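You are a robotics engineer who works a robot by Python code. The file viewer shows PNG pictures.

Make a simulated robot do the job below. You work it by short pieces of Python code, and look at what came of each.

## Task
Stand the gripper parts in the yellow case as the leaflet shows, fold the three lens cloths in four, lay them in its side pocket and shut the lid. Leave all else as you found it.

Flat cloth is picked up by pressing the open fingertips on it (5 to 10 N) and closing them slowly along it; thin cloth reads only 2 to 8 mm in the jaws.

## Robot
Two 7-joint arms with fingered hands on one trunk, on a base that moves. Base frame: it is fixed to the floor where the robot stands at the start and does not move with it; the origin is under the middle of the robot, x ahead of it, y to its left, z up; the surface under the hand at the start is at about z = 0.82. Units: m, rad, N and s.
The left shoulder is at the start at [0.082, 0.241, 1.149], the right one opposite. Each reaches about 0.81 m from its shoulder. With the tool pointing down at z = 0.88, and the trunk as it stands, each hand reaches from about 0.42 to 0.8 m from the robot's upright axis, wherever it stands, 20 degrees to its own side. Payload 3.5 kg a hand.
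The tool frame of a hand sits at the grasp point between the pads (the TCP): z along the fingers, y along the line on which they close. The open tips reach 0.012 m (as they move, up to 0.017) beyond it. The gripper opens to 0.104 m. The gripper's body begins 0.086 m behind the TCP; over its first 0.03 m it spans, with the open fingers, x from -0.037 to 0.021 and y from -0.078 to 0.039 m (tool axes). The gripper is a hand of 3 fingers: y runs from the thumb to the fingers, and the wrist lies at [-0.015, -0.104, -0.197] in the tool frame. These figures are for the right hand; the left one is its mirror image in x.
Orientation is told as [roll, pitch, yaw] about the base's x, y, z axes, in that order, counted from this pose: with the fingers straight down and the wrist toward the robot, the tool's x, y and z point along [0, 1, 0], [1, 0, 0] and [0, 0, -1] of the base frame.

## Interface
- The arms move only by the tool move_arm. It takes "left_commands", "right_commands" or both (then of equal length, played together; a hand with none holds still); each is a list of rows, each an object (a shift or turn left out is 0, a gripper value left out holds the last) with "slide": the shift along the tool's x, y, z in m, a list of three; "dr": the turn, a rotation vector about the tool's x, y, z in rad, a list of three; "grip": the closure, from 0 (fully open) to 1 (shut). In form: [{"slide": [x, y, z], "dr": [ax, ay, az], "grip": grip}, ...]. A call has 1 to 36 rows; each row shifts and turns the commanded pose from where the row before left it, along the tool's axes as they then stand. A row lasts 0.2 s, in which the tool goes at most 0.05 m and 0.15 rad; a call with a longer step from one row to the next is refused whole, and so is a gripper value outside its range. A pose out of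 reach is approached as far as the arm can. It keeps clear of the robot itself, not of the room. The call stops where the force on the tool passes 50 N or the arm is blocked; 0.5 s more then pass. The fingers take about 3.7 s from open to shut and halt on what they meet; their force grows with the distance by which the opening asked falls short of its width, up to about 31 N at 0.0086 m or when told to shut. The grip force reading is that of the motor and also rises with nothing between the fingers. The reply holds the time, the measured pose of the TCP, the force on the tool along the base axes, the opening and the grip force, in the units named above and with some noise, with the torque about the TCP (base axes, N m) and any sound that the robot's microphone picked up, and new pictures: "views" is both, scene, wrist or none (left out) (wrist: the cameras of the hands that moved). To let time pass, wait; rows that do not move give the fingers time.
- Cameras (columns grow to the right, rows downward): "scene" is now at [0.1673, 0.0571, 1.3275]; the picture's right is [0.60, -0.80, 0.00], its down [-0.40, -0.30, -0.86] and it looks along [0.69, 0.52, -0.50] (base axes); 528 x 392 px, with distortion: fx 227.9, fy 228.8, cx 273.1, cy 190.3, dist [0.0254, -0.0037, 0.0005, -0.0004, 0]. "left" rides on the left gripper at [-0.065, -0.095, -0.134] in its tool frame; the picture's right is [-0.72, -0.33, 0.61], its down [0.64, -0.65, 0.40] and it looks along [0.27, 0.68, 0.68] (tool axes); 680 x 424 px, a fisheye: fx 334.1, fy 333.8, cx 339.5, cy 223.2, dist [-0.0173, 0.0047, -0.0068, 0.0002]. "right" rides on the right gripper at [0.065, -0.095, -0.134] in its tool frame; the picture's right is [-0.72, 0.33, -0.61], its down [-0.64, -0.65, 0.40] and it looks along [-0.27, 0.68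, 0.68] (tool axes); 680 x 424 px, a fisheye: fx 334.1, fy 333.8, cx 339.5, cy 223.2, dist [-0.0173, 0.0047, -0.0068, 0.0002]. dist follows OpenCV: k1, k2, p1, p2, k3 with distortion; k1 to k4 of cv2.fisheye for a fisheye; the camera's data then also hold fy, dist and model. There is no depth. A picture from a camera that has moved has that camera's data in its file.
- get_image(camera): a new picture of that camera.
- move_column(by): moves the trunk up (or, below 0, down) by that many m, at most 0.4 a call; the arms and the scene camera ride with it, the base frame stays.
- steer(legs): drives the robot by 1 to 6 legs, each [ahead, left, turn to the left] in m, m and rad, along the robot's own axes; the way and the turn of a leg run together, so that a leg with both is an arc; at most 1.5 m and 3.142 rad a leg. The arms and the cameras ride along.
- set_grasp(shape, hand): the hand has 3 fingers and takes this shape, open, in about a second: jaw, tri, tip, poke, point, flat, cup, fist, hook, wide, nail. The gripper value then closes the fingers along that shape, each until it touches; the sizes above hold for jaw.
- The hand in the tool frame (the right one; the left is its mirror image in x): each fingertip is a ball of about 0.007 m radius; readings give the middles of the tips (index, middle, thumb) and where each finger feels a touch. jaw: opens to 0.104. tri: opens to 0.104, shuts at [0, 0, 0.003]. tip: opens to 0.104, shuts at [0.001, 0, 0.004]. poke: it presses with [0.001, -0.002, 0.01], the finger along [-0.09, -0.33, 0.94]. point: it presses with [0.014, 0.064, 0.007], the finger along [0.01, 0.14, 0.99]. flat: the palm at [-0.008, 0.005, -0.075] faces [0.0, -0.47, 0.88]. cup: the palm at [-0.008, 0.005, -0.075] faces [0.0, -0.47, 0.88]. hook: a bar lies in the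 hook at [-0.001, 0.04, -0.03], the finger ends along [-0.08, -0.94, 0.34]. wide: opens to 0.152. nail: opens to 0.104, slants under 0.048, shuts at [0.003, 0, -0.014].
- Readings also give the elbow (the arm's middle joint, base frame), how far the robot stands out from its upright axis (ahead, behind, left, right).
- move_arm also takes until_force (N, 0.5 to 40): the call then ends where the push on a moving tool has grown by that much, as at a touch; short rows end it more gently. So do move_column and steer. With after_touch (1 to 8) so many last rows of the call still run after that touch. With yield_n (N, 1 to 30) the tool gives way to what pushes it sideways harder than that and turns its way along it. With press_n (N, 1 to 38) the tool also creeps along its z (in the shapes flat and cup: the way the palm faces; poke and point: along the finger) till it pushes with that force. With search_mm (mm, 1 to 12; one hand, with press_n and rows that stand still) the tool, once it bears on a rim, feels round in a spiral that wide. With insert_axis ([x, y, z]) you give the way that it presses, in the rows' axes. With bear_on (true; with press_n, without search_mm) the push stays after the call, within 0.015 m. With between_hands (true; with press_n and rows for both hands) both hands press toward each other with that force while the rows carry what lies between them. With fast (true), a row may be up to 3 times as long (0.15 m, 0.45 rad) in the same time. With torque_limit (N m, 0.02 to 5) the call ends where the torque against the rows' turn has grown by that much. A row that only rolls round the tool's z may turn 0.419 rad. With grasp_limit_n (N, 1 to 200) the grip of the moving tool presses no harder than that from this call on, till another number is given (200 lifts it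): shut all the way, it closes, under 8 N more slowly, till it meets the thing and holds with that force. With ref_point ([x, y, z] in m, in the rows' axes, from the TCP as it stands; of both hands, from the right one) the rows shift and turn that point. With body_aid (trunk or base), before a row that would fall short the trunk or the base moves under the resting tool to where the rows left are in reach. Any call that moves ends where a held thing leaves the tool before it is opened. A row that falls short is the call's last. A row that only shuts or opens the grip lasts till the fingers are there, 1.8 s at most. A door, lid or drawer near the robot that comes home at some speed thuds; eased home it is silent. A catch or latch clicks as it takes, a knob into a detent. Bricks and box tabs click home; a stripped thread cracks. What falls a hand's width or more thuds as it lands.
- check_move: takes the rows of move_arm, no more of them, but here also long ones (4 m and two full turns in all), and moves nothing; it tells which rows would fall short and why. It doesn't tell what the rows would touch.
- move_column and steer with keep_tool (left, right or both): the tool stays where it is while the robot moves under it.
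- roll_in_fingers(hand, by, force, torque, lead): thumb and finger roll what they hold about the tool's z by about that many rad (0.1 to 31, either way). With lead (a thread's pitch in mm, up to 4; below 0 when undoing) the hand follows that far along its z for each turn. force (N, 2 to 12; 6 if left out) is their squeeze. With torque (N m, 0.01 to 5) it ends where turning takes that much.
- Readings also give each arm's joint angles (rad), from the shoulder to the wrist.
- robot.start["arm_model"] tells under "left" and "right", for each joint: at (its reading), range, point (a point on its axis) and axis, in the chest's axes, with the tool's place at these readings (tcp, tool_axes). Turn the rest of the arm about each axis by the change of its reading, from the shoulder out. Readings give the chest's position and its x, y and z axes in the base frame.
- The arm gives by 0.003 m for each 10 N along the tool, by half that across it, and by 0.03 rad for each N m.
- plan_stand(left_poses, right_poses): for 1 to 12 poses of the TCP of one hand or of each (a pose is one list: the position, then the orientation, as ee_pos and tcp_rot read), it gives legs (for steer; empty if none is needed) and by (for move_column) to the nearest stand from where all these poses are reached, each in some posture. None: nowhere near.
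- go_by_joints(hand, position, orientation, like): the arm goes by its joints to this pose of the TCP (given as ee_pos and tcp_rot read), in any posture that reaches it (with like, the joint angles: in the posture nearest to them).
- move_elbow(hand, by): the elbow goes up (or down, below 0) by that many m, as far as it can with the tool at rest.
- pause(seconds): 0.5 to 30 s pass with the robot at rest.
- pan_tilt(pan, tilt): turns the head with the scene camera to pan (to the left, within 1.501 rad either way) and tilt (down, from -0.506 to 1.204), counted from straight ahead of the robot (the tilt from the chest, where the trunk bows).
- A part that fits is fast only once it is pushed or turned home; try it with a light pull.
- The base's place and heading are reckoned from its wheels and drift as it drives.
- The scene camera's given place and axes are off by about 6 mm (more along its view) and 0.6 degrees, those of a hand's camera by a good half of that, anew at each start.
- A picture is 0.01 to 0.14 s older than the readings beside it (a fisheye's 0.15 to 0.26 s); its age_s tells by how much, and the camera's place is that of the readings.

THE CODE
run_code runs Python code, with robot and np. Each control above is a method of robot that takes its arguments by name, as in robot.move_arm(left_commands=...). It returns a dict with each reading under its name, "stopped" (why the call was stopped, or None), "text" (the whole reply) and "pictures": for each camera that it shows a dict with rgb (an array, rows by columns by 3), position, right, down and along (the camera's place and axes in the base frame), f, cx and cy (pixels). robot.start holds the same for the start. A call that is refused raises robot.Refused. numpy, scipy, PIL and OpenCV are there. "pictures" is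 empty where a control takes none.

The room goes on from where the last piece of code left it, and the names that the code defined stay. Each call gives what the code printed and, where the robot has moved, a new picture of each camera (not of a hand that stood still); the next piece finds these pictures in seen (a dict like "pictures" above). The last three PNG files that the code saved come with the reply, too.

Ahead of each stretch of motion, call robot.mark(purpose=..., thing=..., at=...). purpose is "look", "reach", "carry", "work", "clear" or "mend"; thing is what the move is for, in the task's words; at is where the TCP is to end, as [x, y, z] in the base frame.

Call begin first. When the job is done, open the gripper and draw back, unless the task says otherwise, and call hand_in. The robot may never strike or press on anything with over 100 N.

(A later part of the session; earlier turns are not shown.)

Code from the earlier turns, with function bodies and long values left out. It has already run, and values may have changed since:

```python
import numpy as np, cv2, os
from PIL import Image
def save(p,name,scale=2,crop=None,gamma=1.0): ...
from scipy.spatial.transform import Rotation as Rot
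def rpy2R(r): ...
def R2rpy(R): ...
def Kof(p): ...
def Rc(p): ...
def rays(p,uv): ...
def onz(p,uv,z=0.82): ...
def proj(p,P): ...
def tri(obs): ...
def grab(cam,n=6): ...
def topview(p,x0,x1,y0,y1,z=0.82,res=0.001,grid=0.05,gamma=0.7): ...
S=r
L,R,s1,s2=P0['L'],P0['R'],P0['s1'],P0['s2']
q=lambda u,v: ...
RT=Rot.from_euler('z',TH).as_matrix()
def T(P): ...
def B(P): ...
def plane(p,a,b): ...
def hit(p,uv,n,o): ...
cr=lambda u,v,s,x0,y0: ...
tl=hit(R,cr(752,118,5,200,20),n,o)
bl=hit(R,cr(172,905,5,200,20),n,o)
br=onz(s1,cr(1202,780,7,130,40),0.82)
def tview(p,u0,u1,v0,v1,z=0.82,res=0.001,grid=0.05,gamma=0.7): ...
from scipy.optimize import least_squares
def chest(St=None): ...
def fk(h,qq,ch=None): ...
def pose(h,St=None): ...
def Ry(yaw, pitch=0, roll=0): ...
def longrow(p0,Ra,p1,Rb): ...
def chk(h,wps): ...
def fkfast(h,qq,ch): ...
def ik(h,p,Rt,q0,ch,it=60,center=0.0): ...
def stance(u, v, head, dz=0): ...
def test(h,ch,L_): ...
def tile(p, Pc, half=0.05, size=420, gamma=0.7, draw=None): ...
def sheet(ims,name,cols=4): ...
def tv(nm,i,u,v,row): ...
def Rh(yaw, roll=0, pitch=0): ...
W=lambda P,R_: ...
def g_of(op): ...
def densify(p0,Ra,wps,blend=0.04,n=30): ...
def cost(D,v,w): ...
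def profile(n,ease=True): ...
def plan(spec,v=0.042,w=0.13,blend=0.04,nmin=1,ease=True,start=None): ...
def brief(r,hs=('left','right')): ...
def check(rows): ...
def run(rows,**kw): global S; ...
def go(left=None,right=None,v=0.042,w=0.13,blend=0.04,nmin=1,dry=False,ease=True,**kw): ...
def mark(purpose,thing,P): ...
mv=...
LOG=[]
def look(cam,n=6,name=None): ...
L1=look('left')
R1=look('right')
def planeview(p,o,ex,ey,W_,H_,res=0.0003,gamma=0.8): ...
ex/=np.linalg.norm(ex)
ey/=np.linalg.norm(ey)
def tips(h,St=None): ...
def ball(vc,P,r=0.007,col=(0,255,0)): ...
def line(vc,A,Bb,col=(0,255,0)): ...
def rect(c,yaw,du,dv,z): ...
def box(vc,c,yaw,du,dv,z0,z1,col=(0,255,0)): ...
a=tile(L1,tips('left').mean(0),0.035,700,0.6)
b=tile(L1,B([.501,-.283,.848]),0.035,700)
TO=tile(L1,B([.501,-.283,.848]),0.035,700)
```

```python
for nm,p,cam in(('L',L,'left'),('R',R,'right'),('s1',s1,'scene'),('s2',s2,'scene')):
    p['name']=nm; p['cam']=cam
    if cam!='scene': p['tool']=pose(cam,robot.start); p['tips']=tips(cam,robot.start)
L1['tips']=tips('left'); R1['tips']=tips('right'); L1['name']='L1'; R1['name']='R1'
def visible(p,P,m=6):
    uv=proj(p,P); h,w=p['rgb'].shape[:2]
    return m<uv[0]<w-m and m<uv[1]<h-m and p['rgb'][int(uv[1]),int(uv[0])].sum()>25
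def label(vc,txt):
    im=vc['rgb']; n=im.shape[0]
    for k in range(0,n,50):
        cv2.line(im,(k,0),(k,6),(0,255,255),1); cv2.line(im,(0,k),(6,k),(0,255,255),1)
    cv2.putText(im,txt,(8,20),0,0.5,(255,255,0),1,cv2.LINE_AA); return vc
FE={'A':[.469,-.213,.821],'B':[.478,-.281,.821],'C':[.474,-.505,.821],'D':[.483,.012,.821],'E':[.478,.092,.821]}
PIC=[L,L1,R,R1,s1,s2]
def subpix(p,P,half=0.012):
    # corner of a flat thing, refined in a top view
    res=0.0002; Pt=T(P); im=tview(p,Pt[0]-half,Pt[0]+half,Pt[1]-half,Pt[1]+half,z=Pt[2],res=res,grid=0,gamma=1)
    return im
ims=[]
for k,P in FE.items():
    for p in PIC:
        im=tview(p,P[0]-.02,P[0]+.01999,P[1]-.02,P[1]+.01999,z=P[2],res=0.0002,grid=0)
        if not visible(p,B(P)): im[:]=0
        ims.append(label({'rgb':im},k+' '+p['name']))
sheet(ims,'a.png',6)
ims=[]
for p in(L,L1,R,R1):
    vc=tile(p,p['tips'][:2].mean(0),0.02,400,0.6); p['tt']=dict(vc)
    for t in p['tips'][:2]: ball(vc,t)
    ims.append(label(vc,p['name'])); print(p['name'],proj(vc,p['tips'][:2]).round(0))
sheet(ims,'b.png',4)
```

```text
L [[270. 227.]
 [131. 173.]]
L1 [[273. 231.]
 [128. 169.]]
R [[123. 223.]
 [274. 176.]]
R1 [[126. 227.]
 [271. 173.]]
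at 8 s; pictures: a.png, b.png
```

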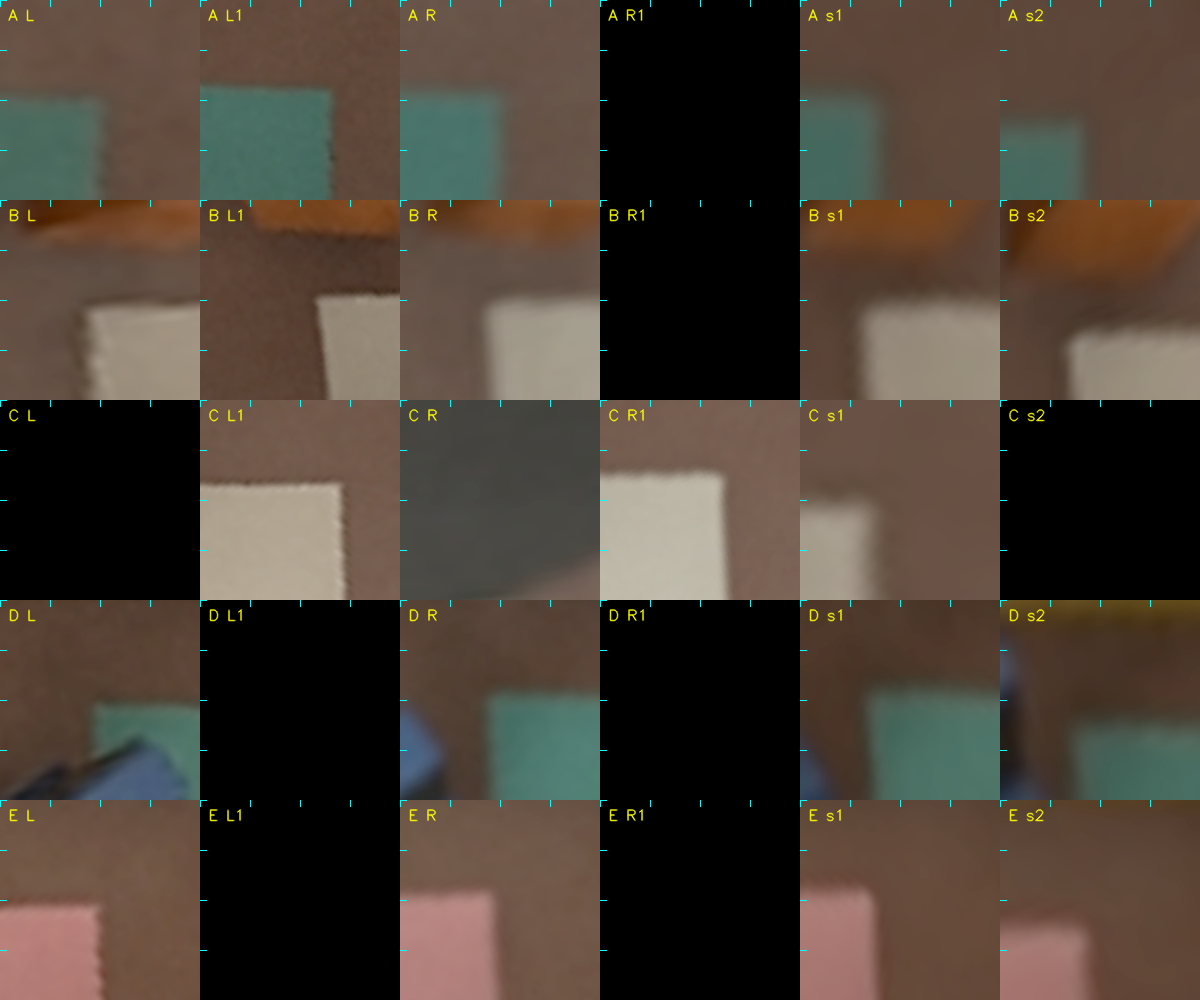

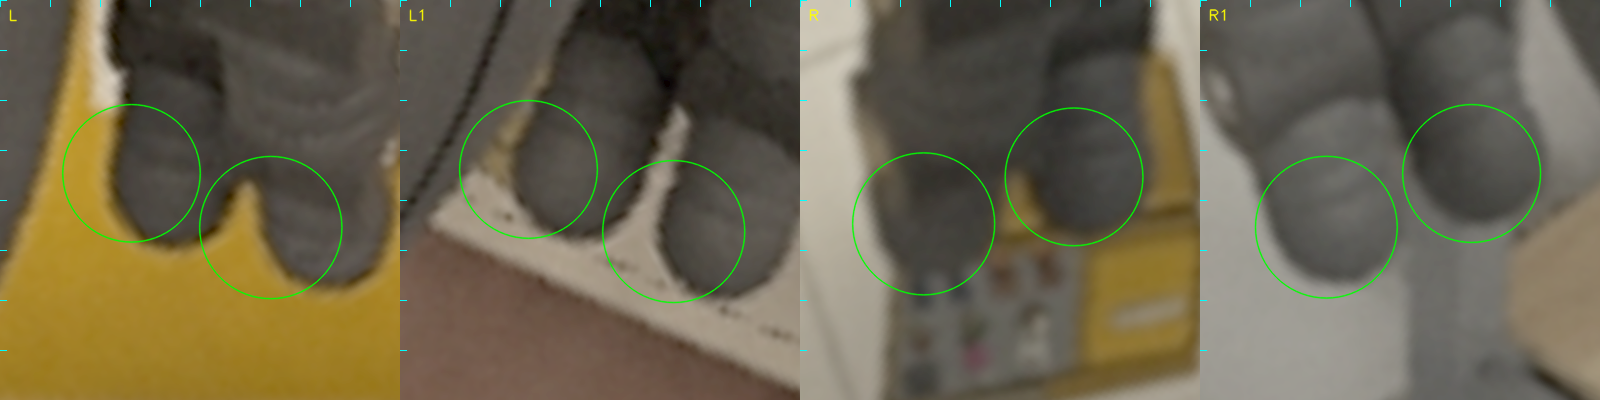

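```python
PN={p['name']:p for p in PIC}
OBS=[]   # (picture, feature name, pixel)
picks={'A':dict(L=(103,99),L1=(132,91),R=(102,92),s1=(78,96),s2=(83,124)),'B':dict(L=(88,107),L1=(117,97),R=(87,100),s1=(63,105),s2=(69,133)),
'C':dict(L1=(142,84),R1=(123,72),s1=(73,103)),'D':dict(L=(94,104),R=(87,93),s1=(68,90),s2=(74,124)),'E':dict(L=(100,105),R=(93,92),s1=(72,87),s2=(87,126))}
for k,d in picks.items():
    for nm,(a,b) in d.items():
        P=np.array(FE[k])+[0.02-b*0.0002,0.02-a*0.0002,0]; OBS.append((PN[nm],k,proj(PN[nm],B(P))))
def back(vc,p,uv): return proj(p,vc['position']+rays(vc,uv)[0])
TIPS=[]
for nm,pts in dict(L=((328,225),(178,180)),L1=((325,232),(178,174)),R=((140,212),(297,172)),R1=((135,215),(280,158))).items():
    for i,uv in enumerate(pts): TIPS.append((PN[nm],PN[nm]['tips'][i],back(PN[nm]['tt'],PN[nm],uv)))
CAL={c:np.zeros(6) for c in('left','right','scene')}
def corr(p,cal=None):
    x=(cal or CAL)[p['cam']]; raw=p.get('raw',p); M=Rc(raw)
    o=dict(p); o['raw']=raw; o['position']=np.array(raw['position'])+x[:3]@M
    o['right'],o['down'],o['along']=cv2.Rodrigues(x[3:])[0]@M
    return o
def solve(flat=('A','B','C','D','E')):
    names=list(FE); cams=['left','right','scene']
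    def res(x):
        cal={c:x[6*i:6*i+6] for i,c in enumerate(cams)}; X={k:x[19+3*i:22+3*i] for i,k in enumerate(names)}; r=[]; cc={}
        def C(p):
            if id(p) not in cc: cc[id(p)]=corr(p,cal)
            return cc[id(p)]
        for p,k,uv in OBS: r+=list((proj(C(p),B(X[k]))-uv)/0.5)
        for p,P,uv in TIPS: r+=list((proj(C(p),P)-uv)/1.2)
        for c in cams: r+=list(cal[c]/(np.array([.006,.006,.009,.01,.01,.01])*(1 if c=='scene' else .6)))
        for k in flat: r.append((X[k][2]-x[18])/0.0005)
        r.append((x[18]-0.821)/0.005)
        return np.array(r)
    x0=np.r_[np.concatenate([CAL[c] for c in cams]),0.821,np.concatenate([FE[k] for k in names])]
    s=least_squares(res,x0,x_scale=0.001,loss='soft_l1')
    for i,c in enumerate(cams): CAL[c]=s.x[6*i:6*i+6]; print(c,CAL[c])
    for i,k in enumerate(names): FE[k]=list(s.x[19+3*i:22+3*i])
    print('cloth z',s.x[18],'rms',np.sqrt(np.mean(s.fun[:2*len(OBS)]**2))*.5,'tips',s.fun[2*len(OBS):2*len(OBS)+2*len(TIPS)].round(1)*1.2)
    return s
s=solve(); print({k:np.round(v,4) for k,v in FE.items()})
# orange finger: corners picked in TO (tile of L1)
ptsO={'t1':(313,88),'t2':(563,185),'t3':(510,285),'t4':(255,185),'b_fl':(233,493),'b_fr':(482,602),'m_fl':(224,395),'m_fr':(488,515),'m_br':(582,323)}
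uvO={k:back(TO,L1,v) for k,v in ptsO.items()}
c1=corr(L1)
for k in('b_fl','b_fr'): print(k,T(onz(c1,uvO[k],0.82)))
for k in('m_fl','m_fr','m_br'): print(k,T(onz(c1,uvO[k],0.842)))
for k in('t1','t2','t3','t4'): print(k,T(onz(c1,uvO[k],0.876)))
```

```text
left [-0.0034  0.0052  0.0044 -0.0035 -0.002   0.0042]
right [-0.0014  0.0004  0.0006 -0.0039  0.0009  0.0029]
scene [ 0.0028  0.0002  0.0002 -0.0057  0.0007  0.0071]
cloth z 0.8172744931422077 rms 0.1783824653827931 tips [ 0.24  0.48 -0.72 -1.2   1.2   0.36 -0.12  0.36 -0.24 -0.6   0.12 -1.92  0.24  0.24 -0.36  0.72]
{'A': array([ 0.4731, -0.2138,  0.8171]), 'B': array([ 0.4809, -0.2791,  0.8173]), 'C': array([ 0.4802, -0.5088,  0.8175]), 'D': array([0.4859, 0.0158, 0.8172]), 'E': array([0.4806, 0.0951, 0.8172])}
b_fl [ 0.4938 -0.2679  0.82  ]
b_fr [ 0.4921 -0.2971  0.82  ]
m_fl [ 0.495  -0.2673  0.842 ]
m_fr [ 0.4926 -0.2964  0.842 ]
m_br [ 0.516  -0.2979  0.842 ]
t1 [ 0.5124 -0.2701  0.876 ]
t2 [ 0.5113 -0.2948  0.876 ]
t3 [ 0.5    -0.2939  0.876 ]
t4 [ 0.501 -0.269  0.876]
at 8 s; pictures: none, as the robot has not moved
```

```python
def look(cam,n=6,name=None):
    p=grab(cam,n); p['name']=name or '%s%d'%(cam[0],len(LOG)); p['cam']=cam
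    if cam!='scene': p['tool']=pose(cam); p['tips']=tips(cam)
    LOG.append(p); return corr(p)
G=[.506,-.283,.865]
mark('reach','orange gripper finger',G)
go(left=dict(wps=[W([.506,-.283,.91],Rh(-3.7)),W(G,Rh(-3.7))],grip=g_of(0.032)),v=0.025)
p=look('left')
a=tile(p,B([.506,-.282,.852]),0.04,800,0.6); b=tile(p,B([.506,-.282,.852]),0.04,800,0.6)
for t in p['tips']: ball(a,t)
box(a,[.506,-.282],-3.7,.0225,.0295,.8165,.841); box(a,[.506,-.282],-3.7,.0115,.025,.841,.876,(0,255,255))
sheet([a,b],'a.png',2)
Image.fromarray(planeview(p,bl+ey*0.0+ex*0.2,ex,ey,0.23,0.13,res=0.00015,gamma=0.65)).save('b.png')
```

```text
check(6 rows): every row is in reach
t 9.7 stopped: None
left T [ 0.5066 -0.2831  0.8649] rpy [ 0.  -0.1 -3.7] F [0.6, 0.5, 0.6] op 0.0325 gf 0.0 q [ 1.57 -0.12 -1.63  1.17  0.78 -1.53  1.69]
  > left joints allow a turn about the tool's z of: [2.094, -0.524]
at 10 s; pictures: scene, left, a.png, b.png
```

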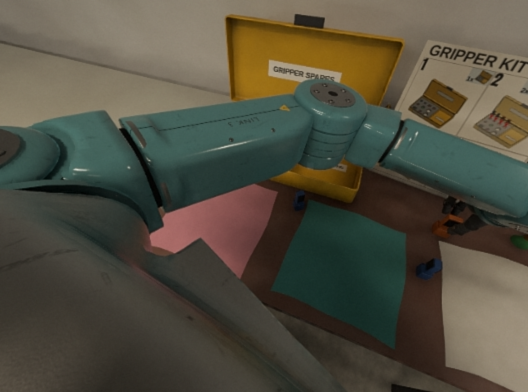

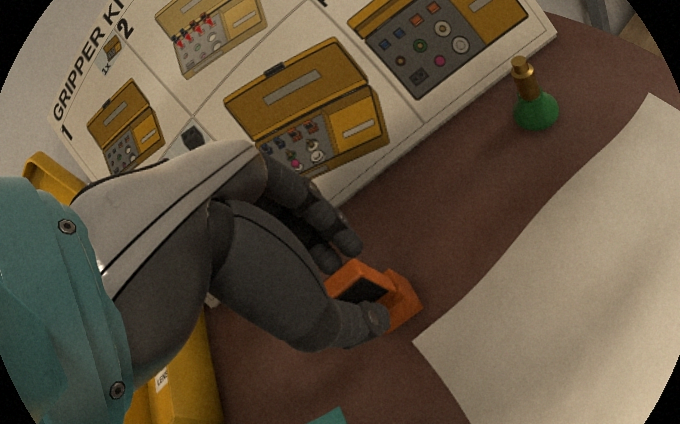

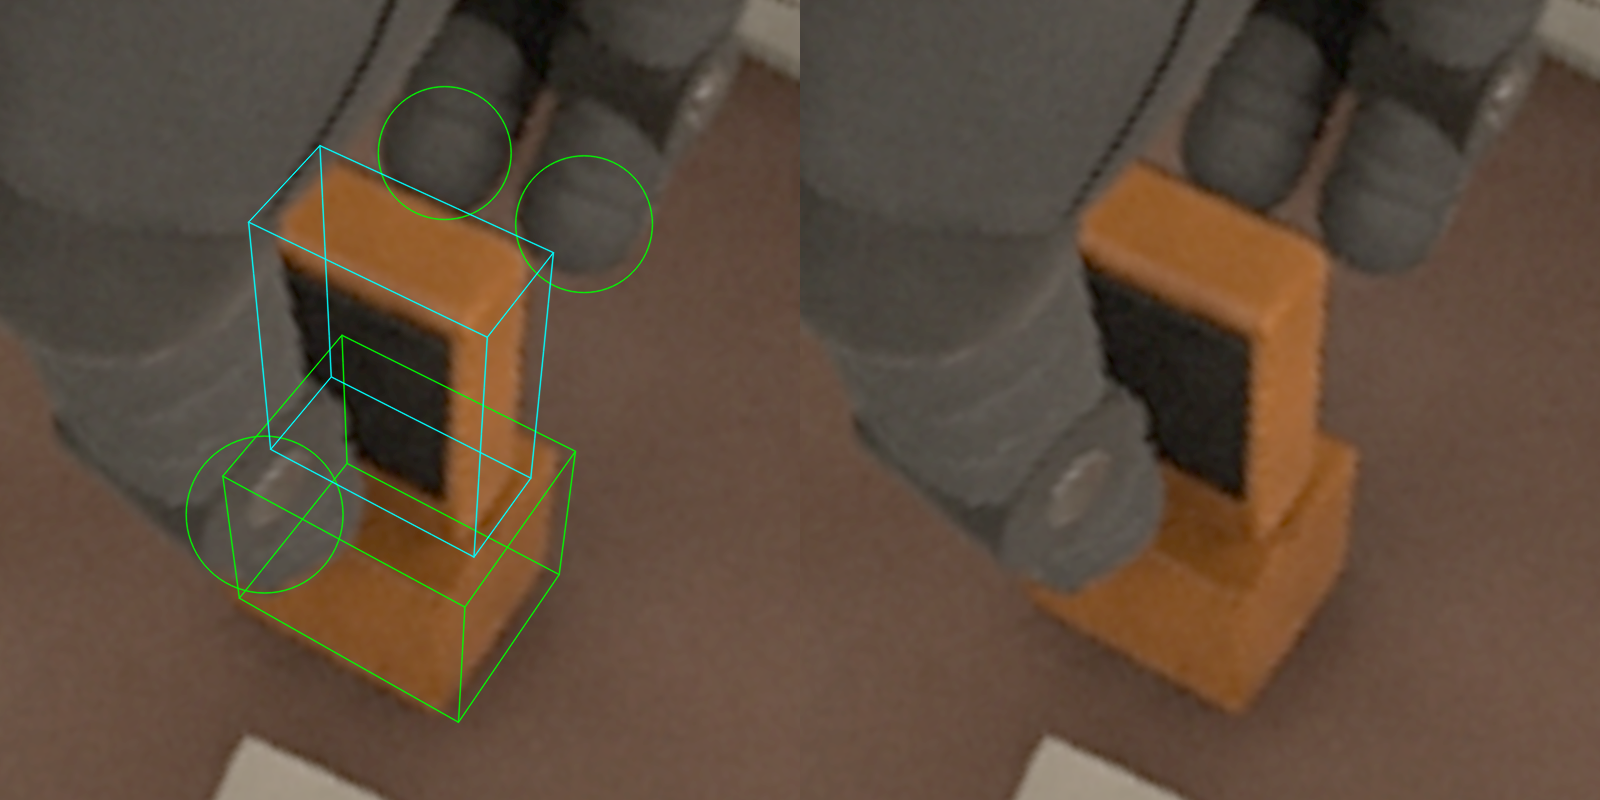

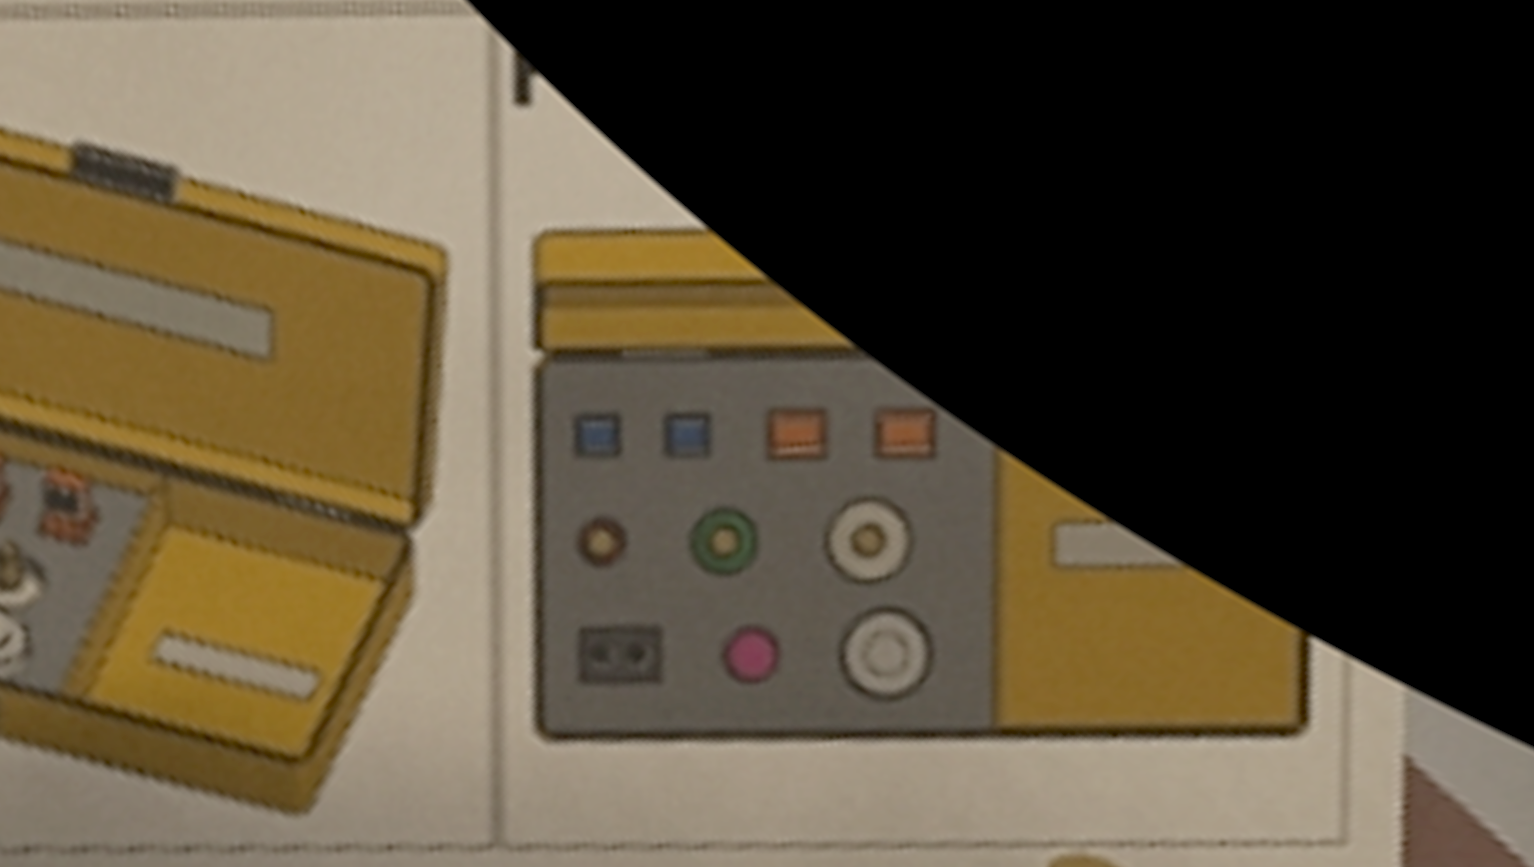

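```python
L2=p
pts2={'t1':(338,160),'t2':(528,250),'t3':(468,325),'t4':(277,222),'b_fl':(233,597),'b_fr':(442,715),'m_fr':(452,595),'m_br':(560,452),'b_br':(548,550)}
uv2={k:back(b,L2,v) for k,v in pts2.items()}
def fpart(c,yaw,dims):
    du,dv,tu,tv_,z0,z1,z2=dims; o={}
    for pre,(a,bb,z) in dict(b=(du,dv,z0),m=(du,dv,z1),t=(tu,tv_,z2)).items():
        Q=rect(c,yaw,a,bb,z)
        for nm,P in zip(('bl','br','fr','fl'),Q): o[pre+'_'+nm]=P
    o['t1'],o['t2'],o['t3'],o['t4']=o['t_bl'],o['t_br'],o['t_fr'],o['t_fl']; return o
def res(x):
    o=fpart(x[:2],x[2],x[3:]); r=[]
    for c,uv in((corr(L1),uvO),(L2,uv2)):
        for k,v in uv.items(): r+=list(proj(c,o[k])-v)
    return np.array(r)
s=least_squares(res,[.506,-.282,-4,.022,.028,.011,.024,.817,.841,.875],x_scale=[.001,.001,1]+[.001]*7); print(s.x,np.abs(s.fun).max())
mark('reach','orange gripper finger',G)
Z={'slide':[0,0,0],'dr':[0,0,0]}
def grip(h,g,n=1,**kw): return run({h:[dict(Z,grip=float(g))]+[dict(Z) for _ in range(n-1)]},**kw)
r=grip('left',1,grasp_limit_n=12); print(r['text'])
```

```text
[ 0.5053 -0.2823 -3.9186  0.0232  0.0276  0.0103  0.0218  0.8197  0.8422  0.8769] 2.395567143622941
t 11.5 stopped: None
left T [ 0.5064 -0.283   0.8653] rpy [-0.1 -0.2 -3.7] F [0.4, 0.3, 0.6] op 0.0107 gf 12.2 q [ 1.57 -0.12 -1.63  1.17  0.78 -1.53  1.69]
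  > left_mean force: [0.55, 0.26, 0.63]
  > left_touch: [[-0.0053, 0.0055, 0.0037], [0.0111, 0.0054, 0.0036], [0.0004, -0.0101, 0.0023]]
  > right_mean force: [-0.53, 0.15, -0.03]
  > left joints allow a turn about the tool's z of: [2.094, -0.524]
time_s: 11.5
left_ee_pos: [0.5765, -0.0647, 0.8653]
left_tcp_rot: [-0.002, -0.003, 0.333]
left_ft_force: [0.4, 0.3, 0.6]
left_mean force: [0.55, 0.26, 0.63]
left_moment: [-0.05, 0.08, -0.02]
left_opening: 0.0107
left_grasp_force: 12.2
left_shape: jaw
left_fingertips: [[-0.0055, 0.0083, 0.0051], [0.0112, 0.0107, 0.0028], [0.001, -0.0159, 0.0036]]
left_touch: [[-0.0053, 0.0055, 0.0037], [0.0111, 0.0054, 0.0036], [0.0004, -0.0101, 0.0023]]
left_joint angles: [1.567, -0.122, -1.632, 1.173, 0.775, -1.529, 1.691]
left_elbow: [0.373, 0.175, 1.095]
right_ee_pos: [0.6188, -0.3908, 1.0003]
right_tcp_rot: [0.0, 0.0, 0.134]
right_ft_force: [-0.7, 0.2, -0.2]
right_mean force: [-0.53, 0.15, -0.03]
right_moment: [-0.02, -0.09, -0.03]
right_opening: 0.0405
right_grasp_force: 0.0
right_shape: jaw
right_fingertips: [[0.0057, 0.0273, 0.004], [-0.0107, 0.0269, 0.004], [0.0008, -0.0281, 0.0036]]
right_joint angles: [1.82, 1.079, -1.52, 1.447, -1.712, 1.065, -2.873]
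right_elbow: [0.249, -0.493, 1.163]
left joints allow a turn about the tool's z of: [2.094, -0.524]
trunk travel left (down, up): [-0.247, 0.507]
robot x, y, heading: [-0.0011, -0.0005, -0.0]
stands out: [0.68, 0.24, 0.3, 0.55]
chest position: [0.0626, 0.0, 1.153]
chest axes: [[0.9848, 0.0, -0.1738], [0.0, 1.0, 0.0], [0.1738, 0.0, 0.9848]]
head pan, tilt: [0.75, 0.948]
at 12 s; pictures: scene, left
```

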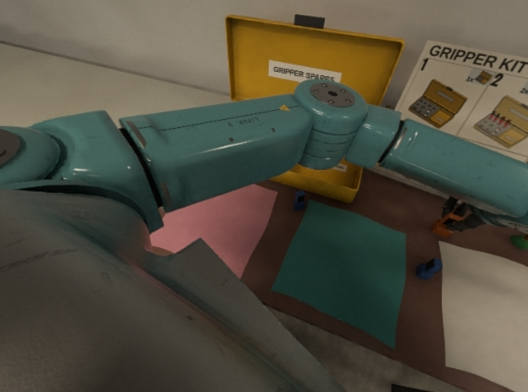

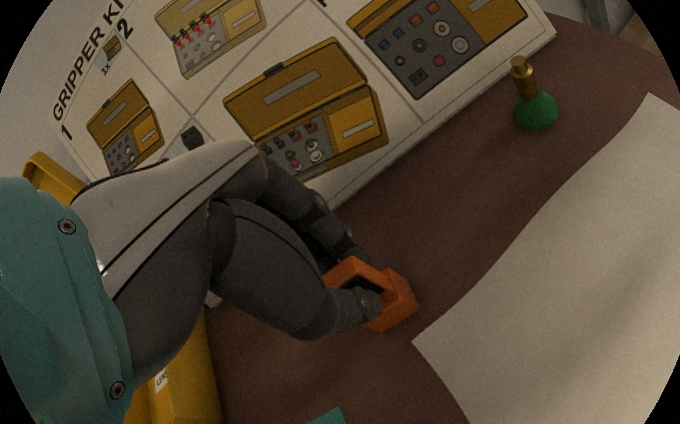

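```python
Lg=look('left')
ims=[tview(corr(p),0.52,0.70,0.11,0.33,z=0.85,res=0.00025,grid=0.02) for p in(L,R)]
sheet(ims,'a.png',2)
```

```text
at 12 s; pictures: a.png
```

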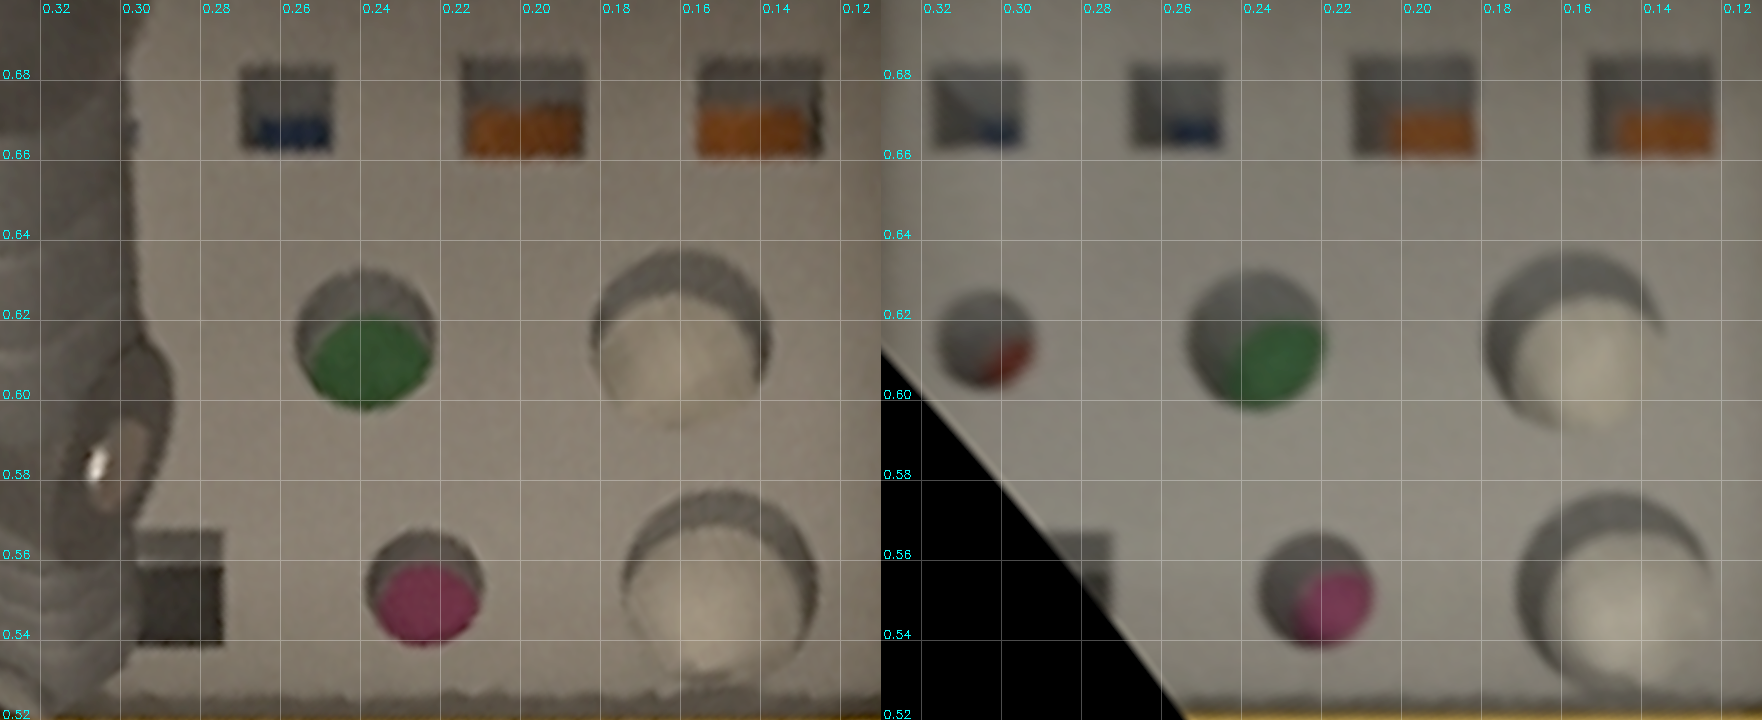

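```python
H=[.674,.139,.925]
mark('carry','orange gripper finger',[.676,.139,.877])
go(left=dict(wps=[W([.506,-.283,.94],Rh(-3.7)),W([.57,-.06,.975],Rh(-3)),W([.665,.135,.97],Rh(0)),W(H,Rh(0))]),blend=0.05)
L3=p=look('left')
save(p,'a.png',2.5,gamma=0.6)
sheet([tview(p,0.52,0.72,0.09,0.33,z=0.845,res=0.00025,grid=0.02,gamma=0.6)],'b.png',1)
```

```text
check(15 rows): every row is in reach
t 15.0 stopped: None
left T [0.6731 0.1392 0.9262] rpy [ 0.1  0.1 -0.1] F [-0.3, -0.2, 0.4] op 0.0078 gf 11.7 q [ 1.6   1.17 -1.48  1.82  0.93 -1.24  1.15]
  > left_touch: [[-0.0059, 0.0047, 0.0037], [0.0106, 0.0052, 0.0042], [0.0002, -0.0095, 0.003]]
  > left joints allow a turn about the tool's z of: [2.269, -2.269]
at 15 s; pictures: scene, left, a.png, b.png
```

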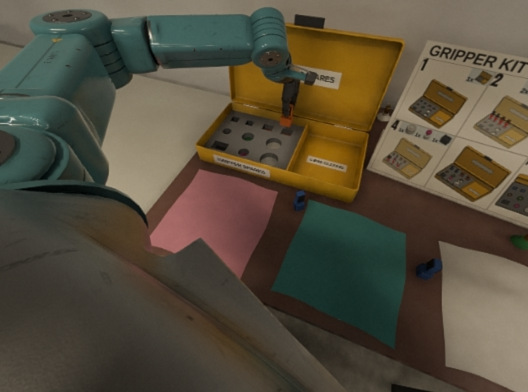

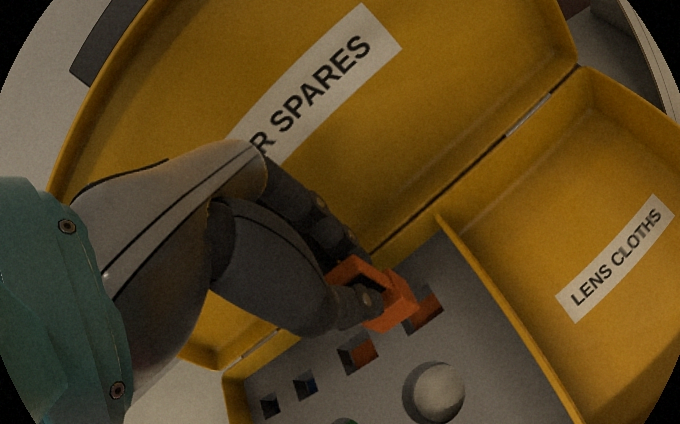

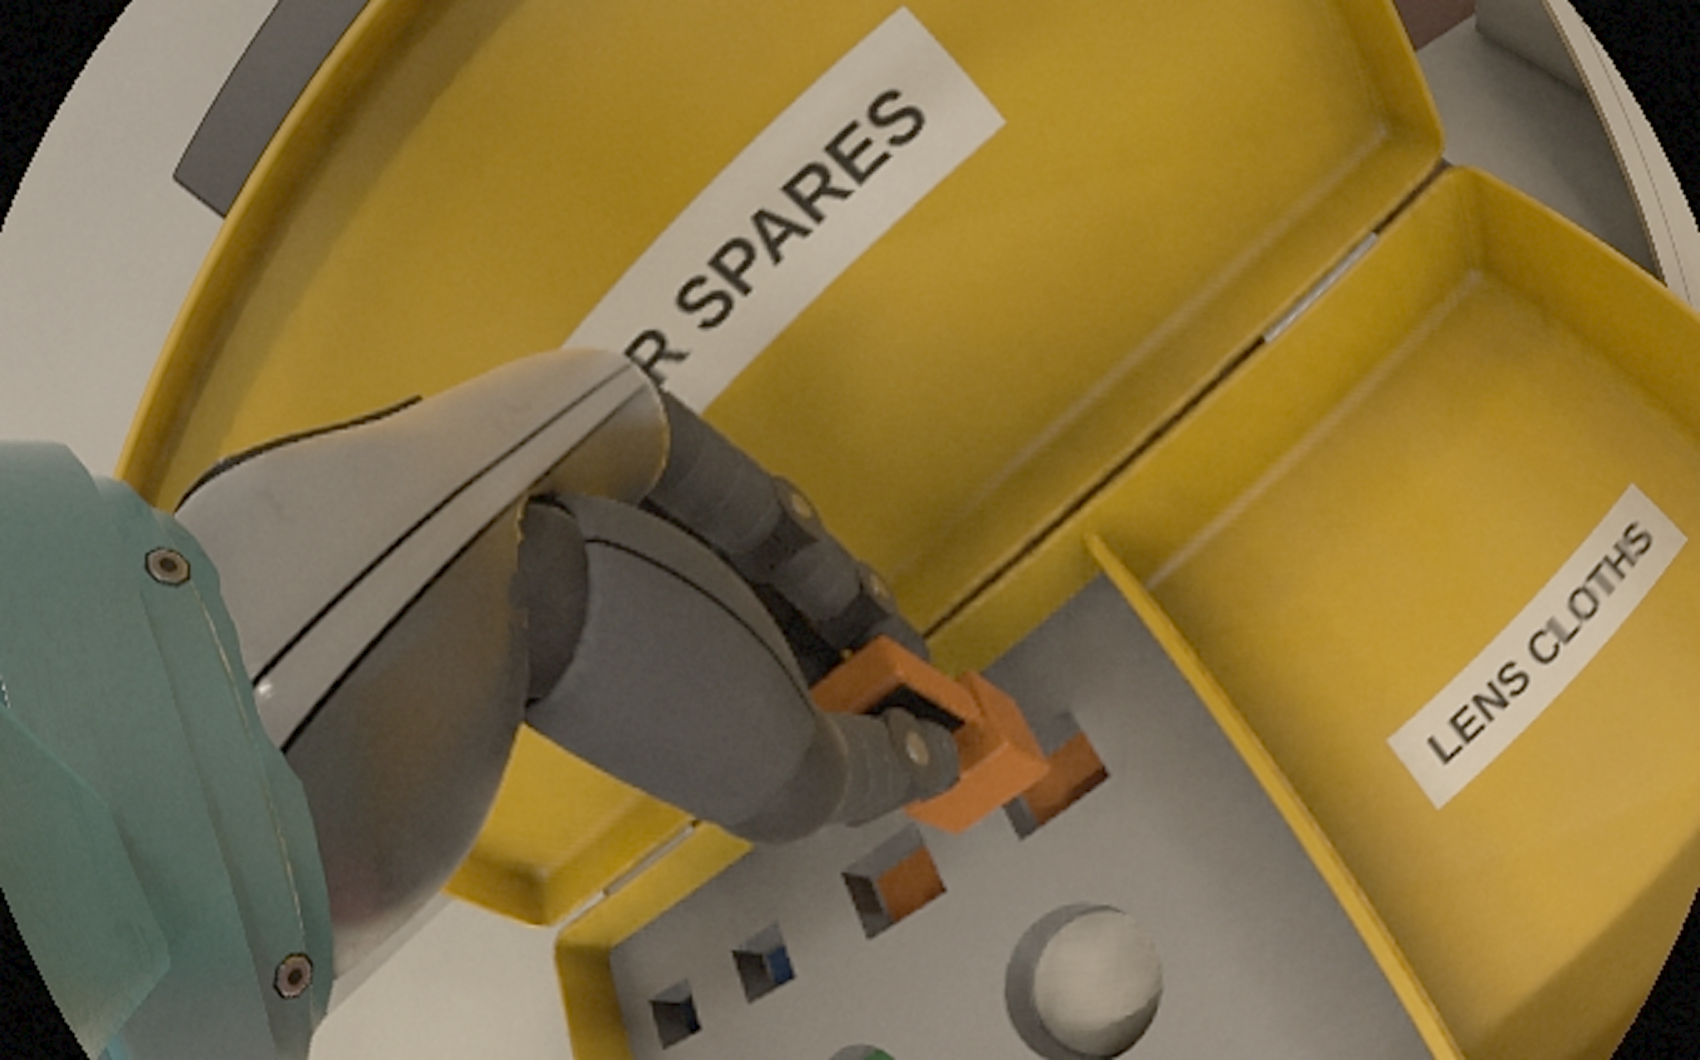

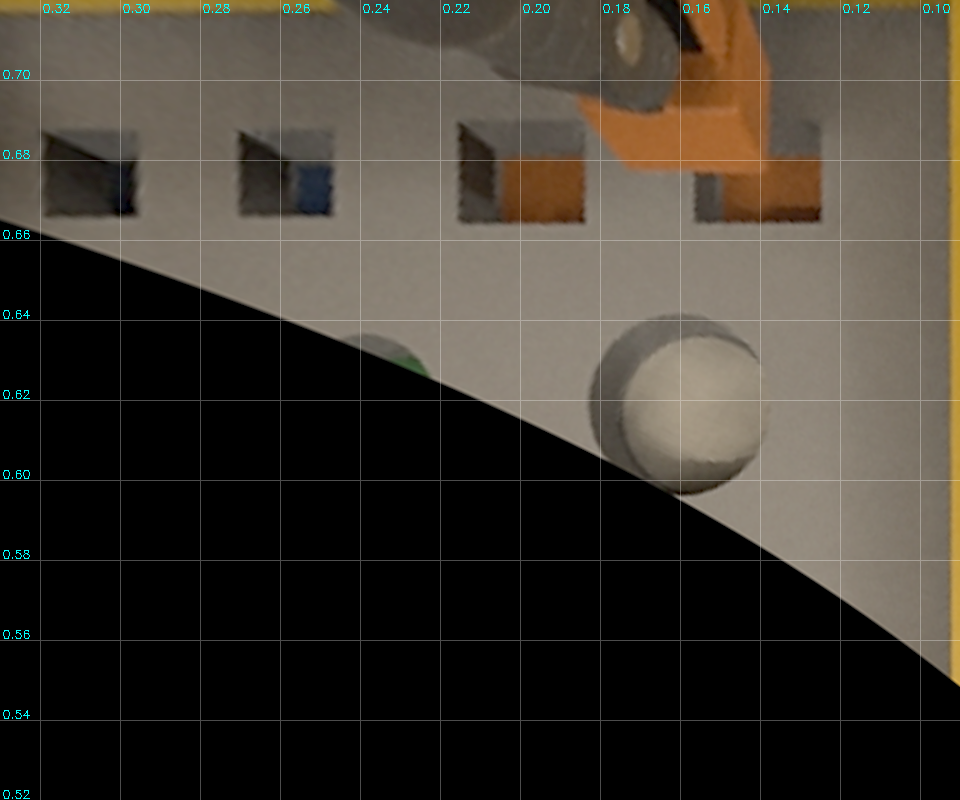

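```python
def tv2T(a,b,u1,v1,res,z): return np.array([u1-b*res,v1-a*res,z])
# bottom front corners of the held part, picked in the top view above
for a_,b_ in((627,170),(768,172)):
    uv=proj(L3,B(tv2T(a_,b_,0.72,0.33,0.00025,0.845))); print(T(onz(L3,uv,0.8197+0.9262-0.8653)),T(onz(L3,uv,0.8177+0.9262-0.8653)))
p_,R_=pose('left')
def held_view(p,h,dz,name='a.png',half=0.035,extra=None):
    p_,R_=pose(h); c=p_+R_@[0,0,dz]
    a=tile(p,c,half,800,0.6); b=tile(p,c,half,800,0.6)
    if extra: extra(a)
    sheet([a,b],name,2); return b
def ex(a):
    c=T(p_)[:2]+[-0.0022,0.0007]; dz=0.9262-0.8653
    box(a,c,-0.3,.0222,.0276,.8197+dz,.8422+dz); box(a,c,-0.3,.0103,.0218,.8422+dz,.8769+dz,(0,255,255))
    Q=rect([.677,.140],0,.0252,.032,.845)
    for i in range(4): line(a,Q[i],Q[i-1],(255,0,255))
hv=held_view(L3,'left',0.025,extra=ex,half=0.04)
```

```text
[0.6612 0.1578 0.8806] [0.6621 0.1587 0.8786]
[0.6608 0.1285 0.8806] [0.6617 0.129  0.8786]
at 15 s; pictures: a.png
```

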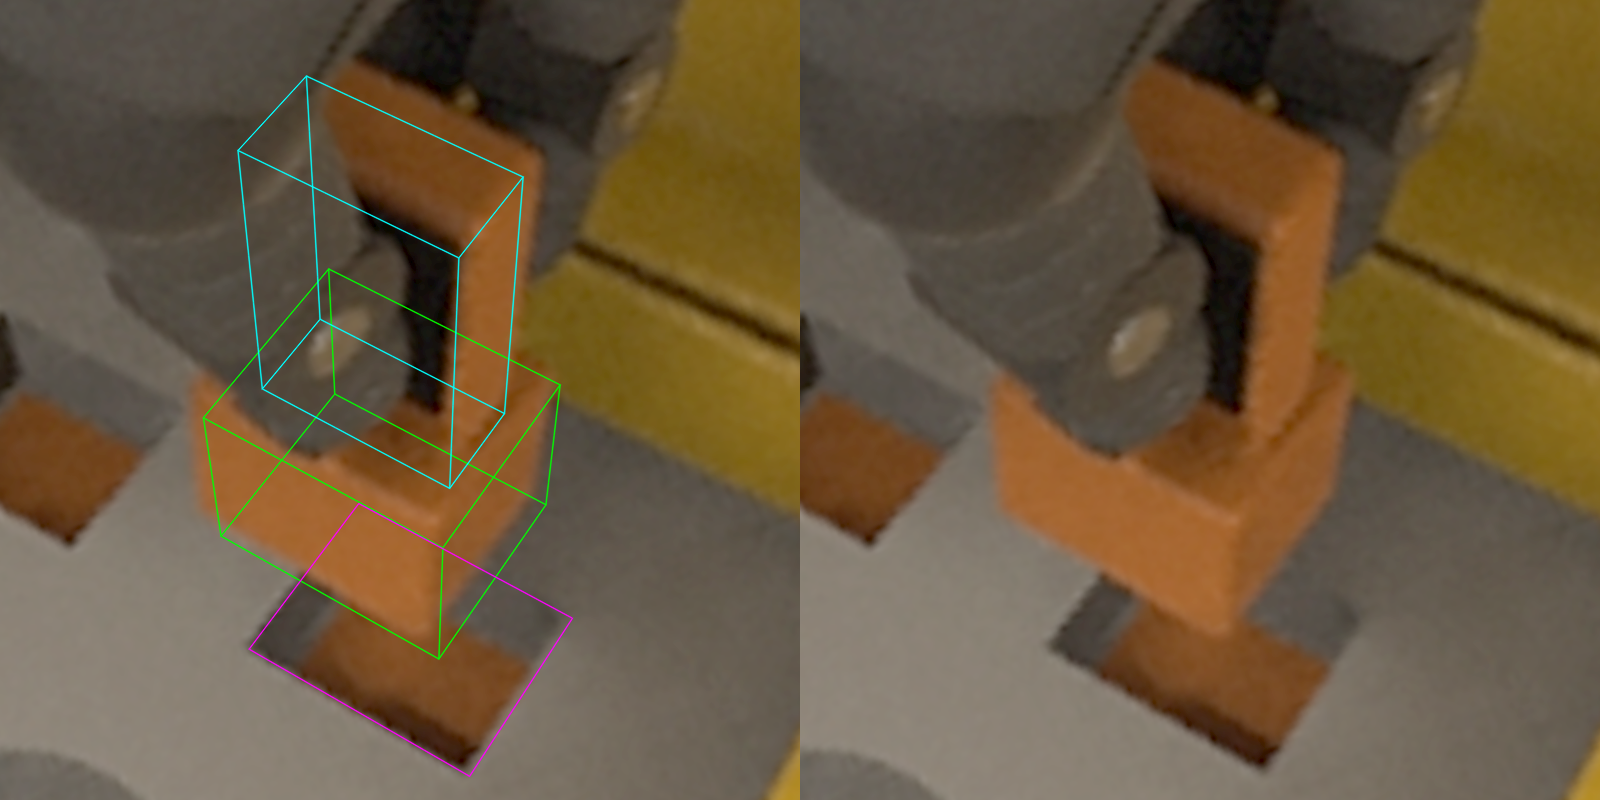

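```python
def model(dims):
    du,dv,tu,tv_,h1,h2=dims; o={}
    for pre,(a,bb,z) in dict(b=(du,dv,0),m=(du,dv,h1),t=(tu,tv_,h2)).items():
        for nm,(i,j) in zip(('bl','br','fr','fl'),((1,1),(1,-1),(-1,-1),(-1,1))): o[pre+'_'+nm]=np.array([a/2*i,bb/2*j,z])
    o['t1'],o['t2'],o['t3'],o['t4']=o['t_bl'],o['t_br'],o['t_fr'],o['t_fl']; return o
DO=(.0222,.0280,.0105,.0220,.0225,.0572)
def fit_held(vc,pts,dims,h,touch,x0,ang=0.06,draw='a.png'):
    M=model(dims); p_,R_=pose(h); tc=np.array(touch)@R_.T+p_; mid=T((tc[:-1].mean(0)+tc[-1])/2)
    def res(x):
        Rr=Rot.from_rotvec(x[3:]).as_matrix(); r=[]
        for k,uv in pts.items(): r+=list((proj(vc,B(x[:3]+Rr@M[k]))-uv)/5)
        r.append((Rr.T@(mid-x[:3]))[0]/0.0004)
        r+=list((x[3:]-x0[3:])/ang); r.append((x[2]-x0[2])/0.004)
        return np.array(r)
    s=least_squares(res,x0,x_scale=.001); x=s.x; Rr=Rot.from_rotvec(x[3:]).as_matrix()
    print('base centre',x[:3],'rot deg',np.degrees(x[3:]).round(1),'maxres',np.abs(s.fun).max().round(1),'rel TCP',x[:3]-T(p_))
    return x[:3],Rr
pts={'t1':(355,58),'t2':(543,155),'t3':(485,232),'m_fl':(192,378),'b_fl':(200,508),'b_fr':(428,638),'m_fr':(438,518),'m_br':(555,372),'b_br':(535,497)}
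c,Rr=fit_held(hv,pts,DO,'left',S['left_touch'],np.array([.671,.14,.882,0,0,0]))
```

```text
base centre [0.6704 0.1415 0.8841] rot deg [ 3.5  1.8 -1.6] maxres 4.3 rel TCP [-0.0027  0.0023 -0.0421]
at 15 s; pictures: none, as the robot has not moved
```

```python
def attach(h,c,Rr=np.eye(3)):
    p_,R_=pose(h); return (R_.T@(B(c)-p_),R_.T@RT@Rr)
def tcp_for(att,c,Rr=np.eye(3)):
    Rt=RT@Rr@att[1].T; return (B(c)-Rt@att[0],Rt)
def part_now(h,att):
    p_,R_=pose(h); return T(p_+R_@att[0]),RT.T@R_@att[1]
def draw_part(vc,c,Rr,dims):
    M=model(dims); Q=lambda k:B(c+Rr@M[k]); ks=('bl','br','fr','fl')
    for i in range(4):
        for pre in'bmt': line(vc,Q(pre+'_'+ks[i]),Q(pre+'_'+ks[i-1]),(0,255,0))
        line(vc,Q('b_'+ks[i]),Q('m_'+ks[i]))
def outline(vc,Q,col=(255,0,255)):
    for i in range(len(Q)): line(vc,Q[i],Q[i-1],col)
att=attach('left',c,Rot.from_rotvec(np.radians([3.0,1.5,-1.4])).as_matrix())
go(left=dict(wps=[tcp_for(att,[.677,.140,.850])]),v=0.015)
p=look('left')
def ex(a):
    draw_part(a,*part_now('left',att),DO); outline(a,rect([.677,.140],0,.0252,.032,.845))
hv=held_view(p,'left',0.03,extra=ex,half=0.035)
```

```text
check(3 rows): every row is in reach
t 16.0 stopped: None
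left T [0.6786 0.1405 0.8918] rpy [-2.7 -1.3  1.5] F [0.2, -0.3, 0.5] op 0.0078 gf 12.3 q [ 1.52  1.18 -1.49  1.8   0.84 -1.13  1.24]
  > left_touch: [[-0.0058, 0.0051, 0.0044], [0.0101, 0.0054, 0.0037], [-0.0003, -0.0105, 0.0024]]
  > left joints allow a turn about the tool's z of: [2.094, -2.269]
at 16 s; pictures: scene, left, a.png
```

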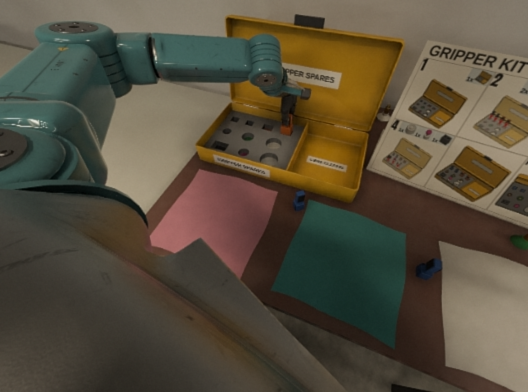

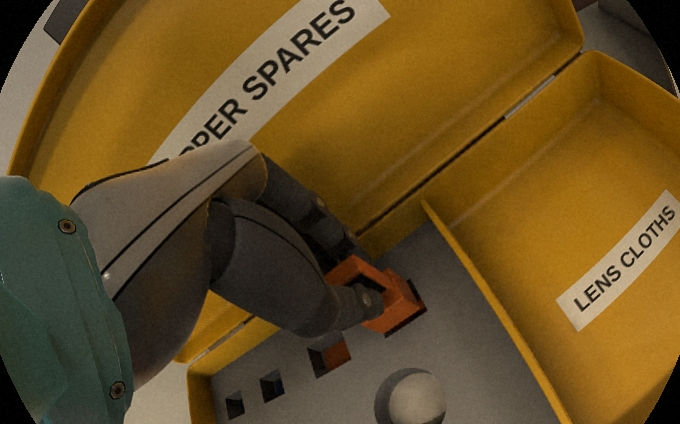

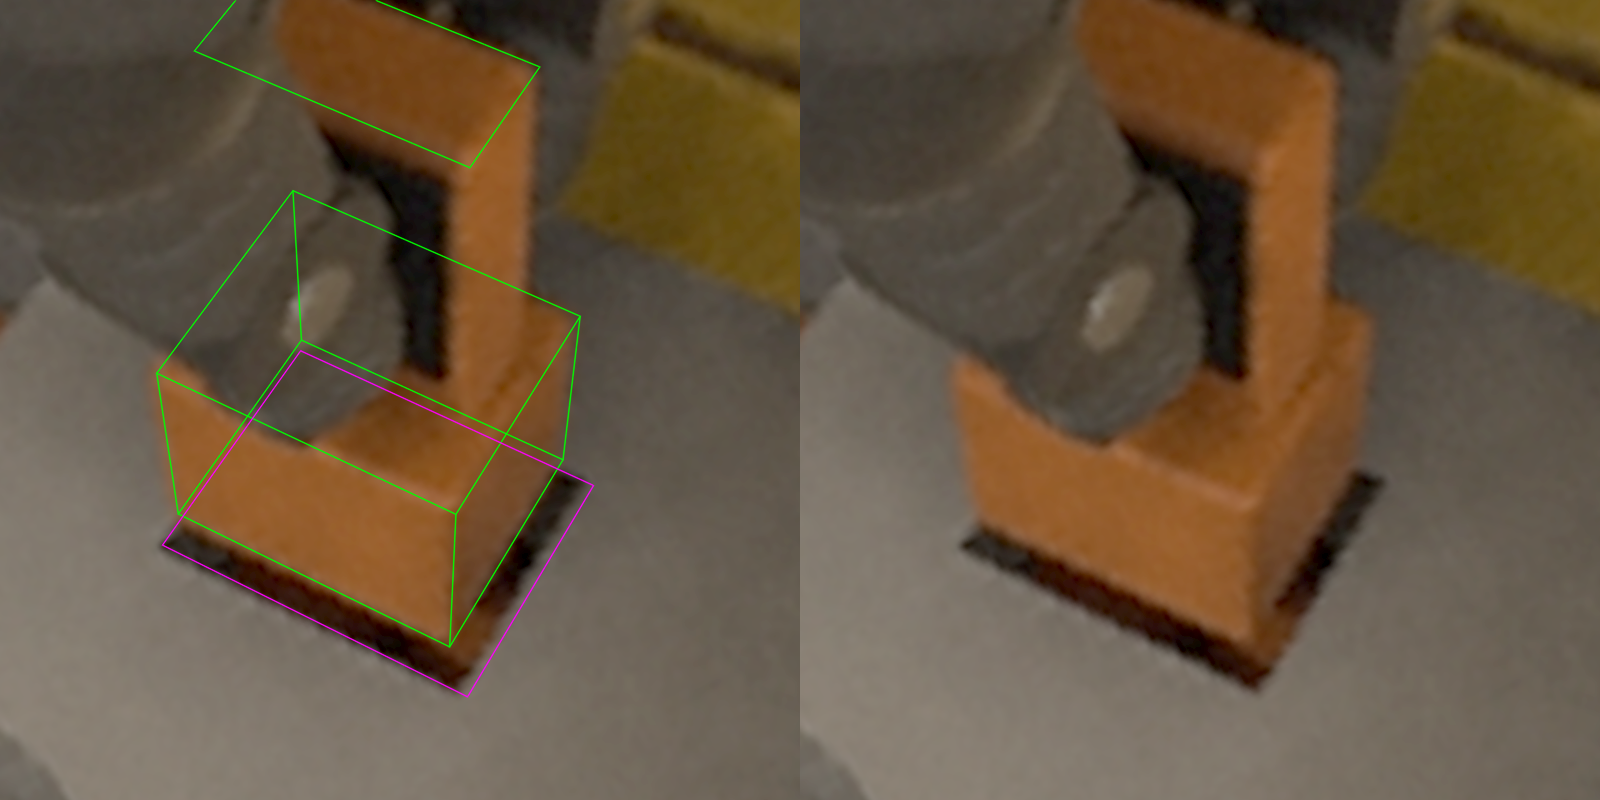

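```python
go(left=dict(wps=[tcp_for(att,[.6772,.1403,.823])]),v=0.004,ease=False,until_force=4)
print(part_now('left',att)[0])
p=look('left'); hv=held_view(p,'left',0.02,extra=ex,half=0.035)
```

```text
check(7 rows): every row is in reach
t 17.7 stopped: stopped in row 6 (left hand): the force on the tool changed by as much as was asked; the commanded pose now lies on the row's line, as far along as the tool got
left T [0.6785 0.1391 0.8782] rpy [-3.1 -1.4  1.5] F [-0.3, -0.3, 1.2] op 0.0084 gf 11.9 q [ 1.48  1.17 -1.49  1.79  0.82 -1.1   1.26]
  > left_touch: [[-0.0047, 0.0042, 0.0046], [0.0113, 0.0044, 0.0038], [-0.0002, -0.0096, 0.0031]]
  > left joints allow a turn about the tool's z of: [2.094, -2.269]
  > stopped in row 6 (left hand): the force on the tool changed by as much as was asked; the commanded pose now lies on the row's line, as far along as the tool got
[0.677 0.139 0.836]
at 18 s; pictures: scene, left, a.png
```

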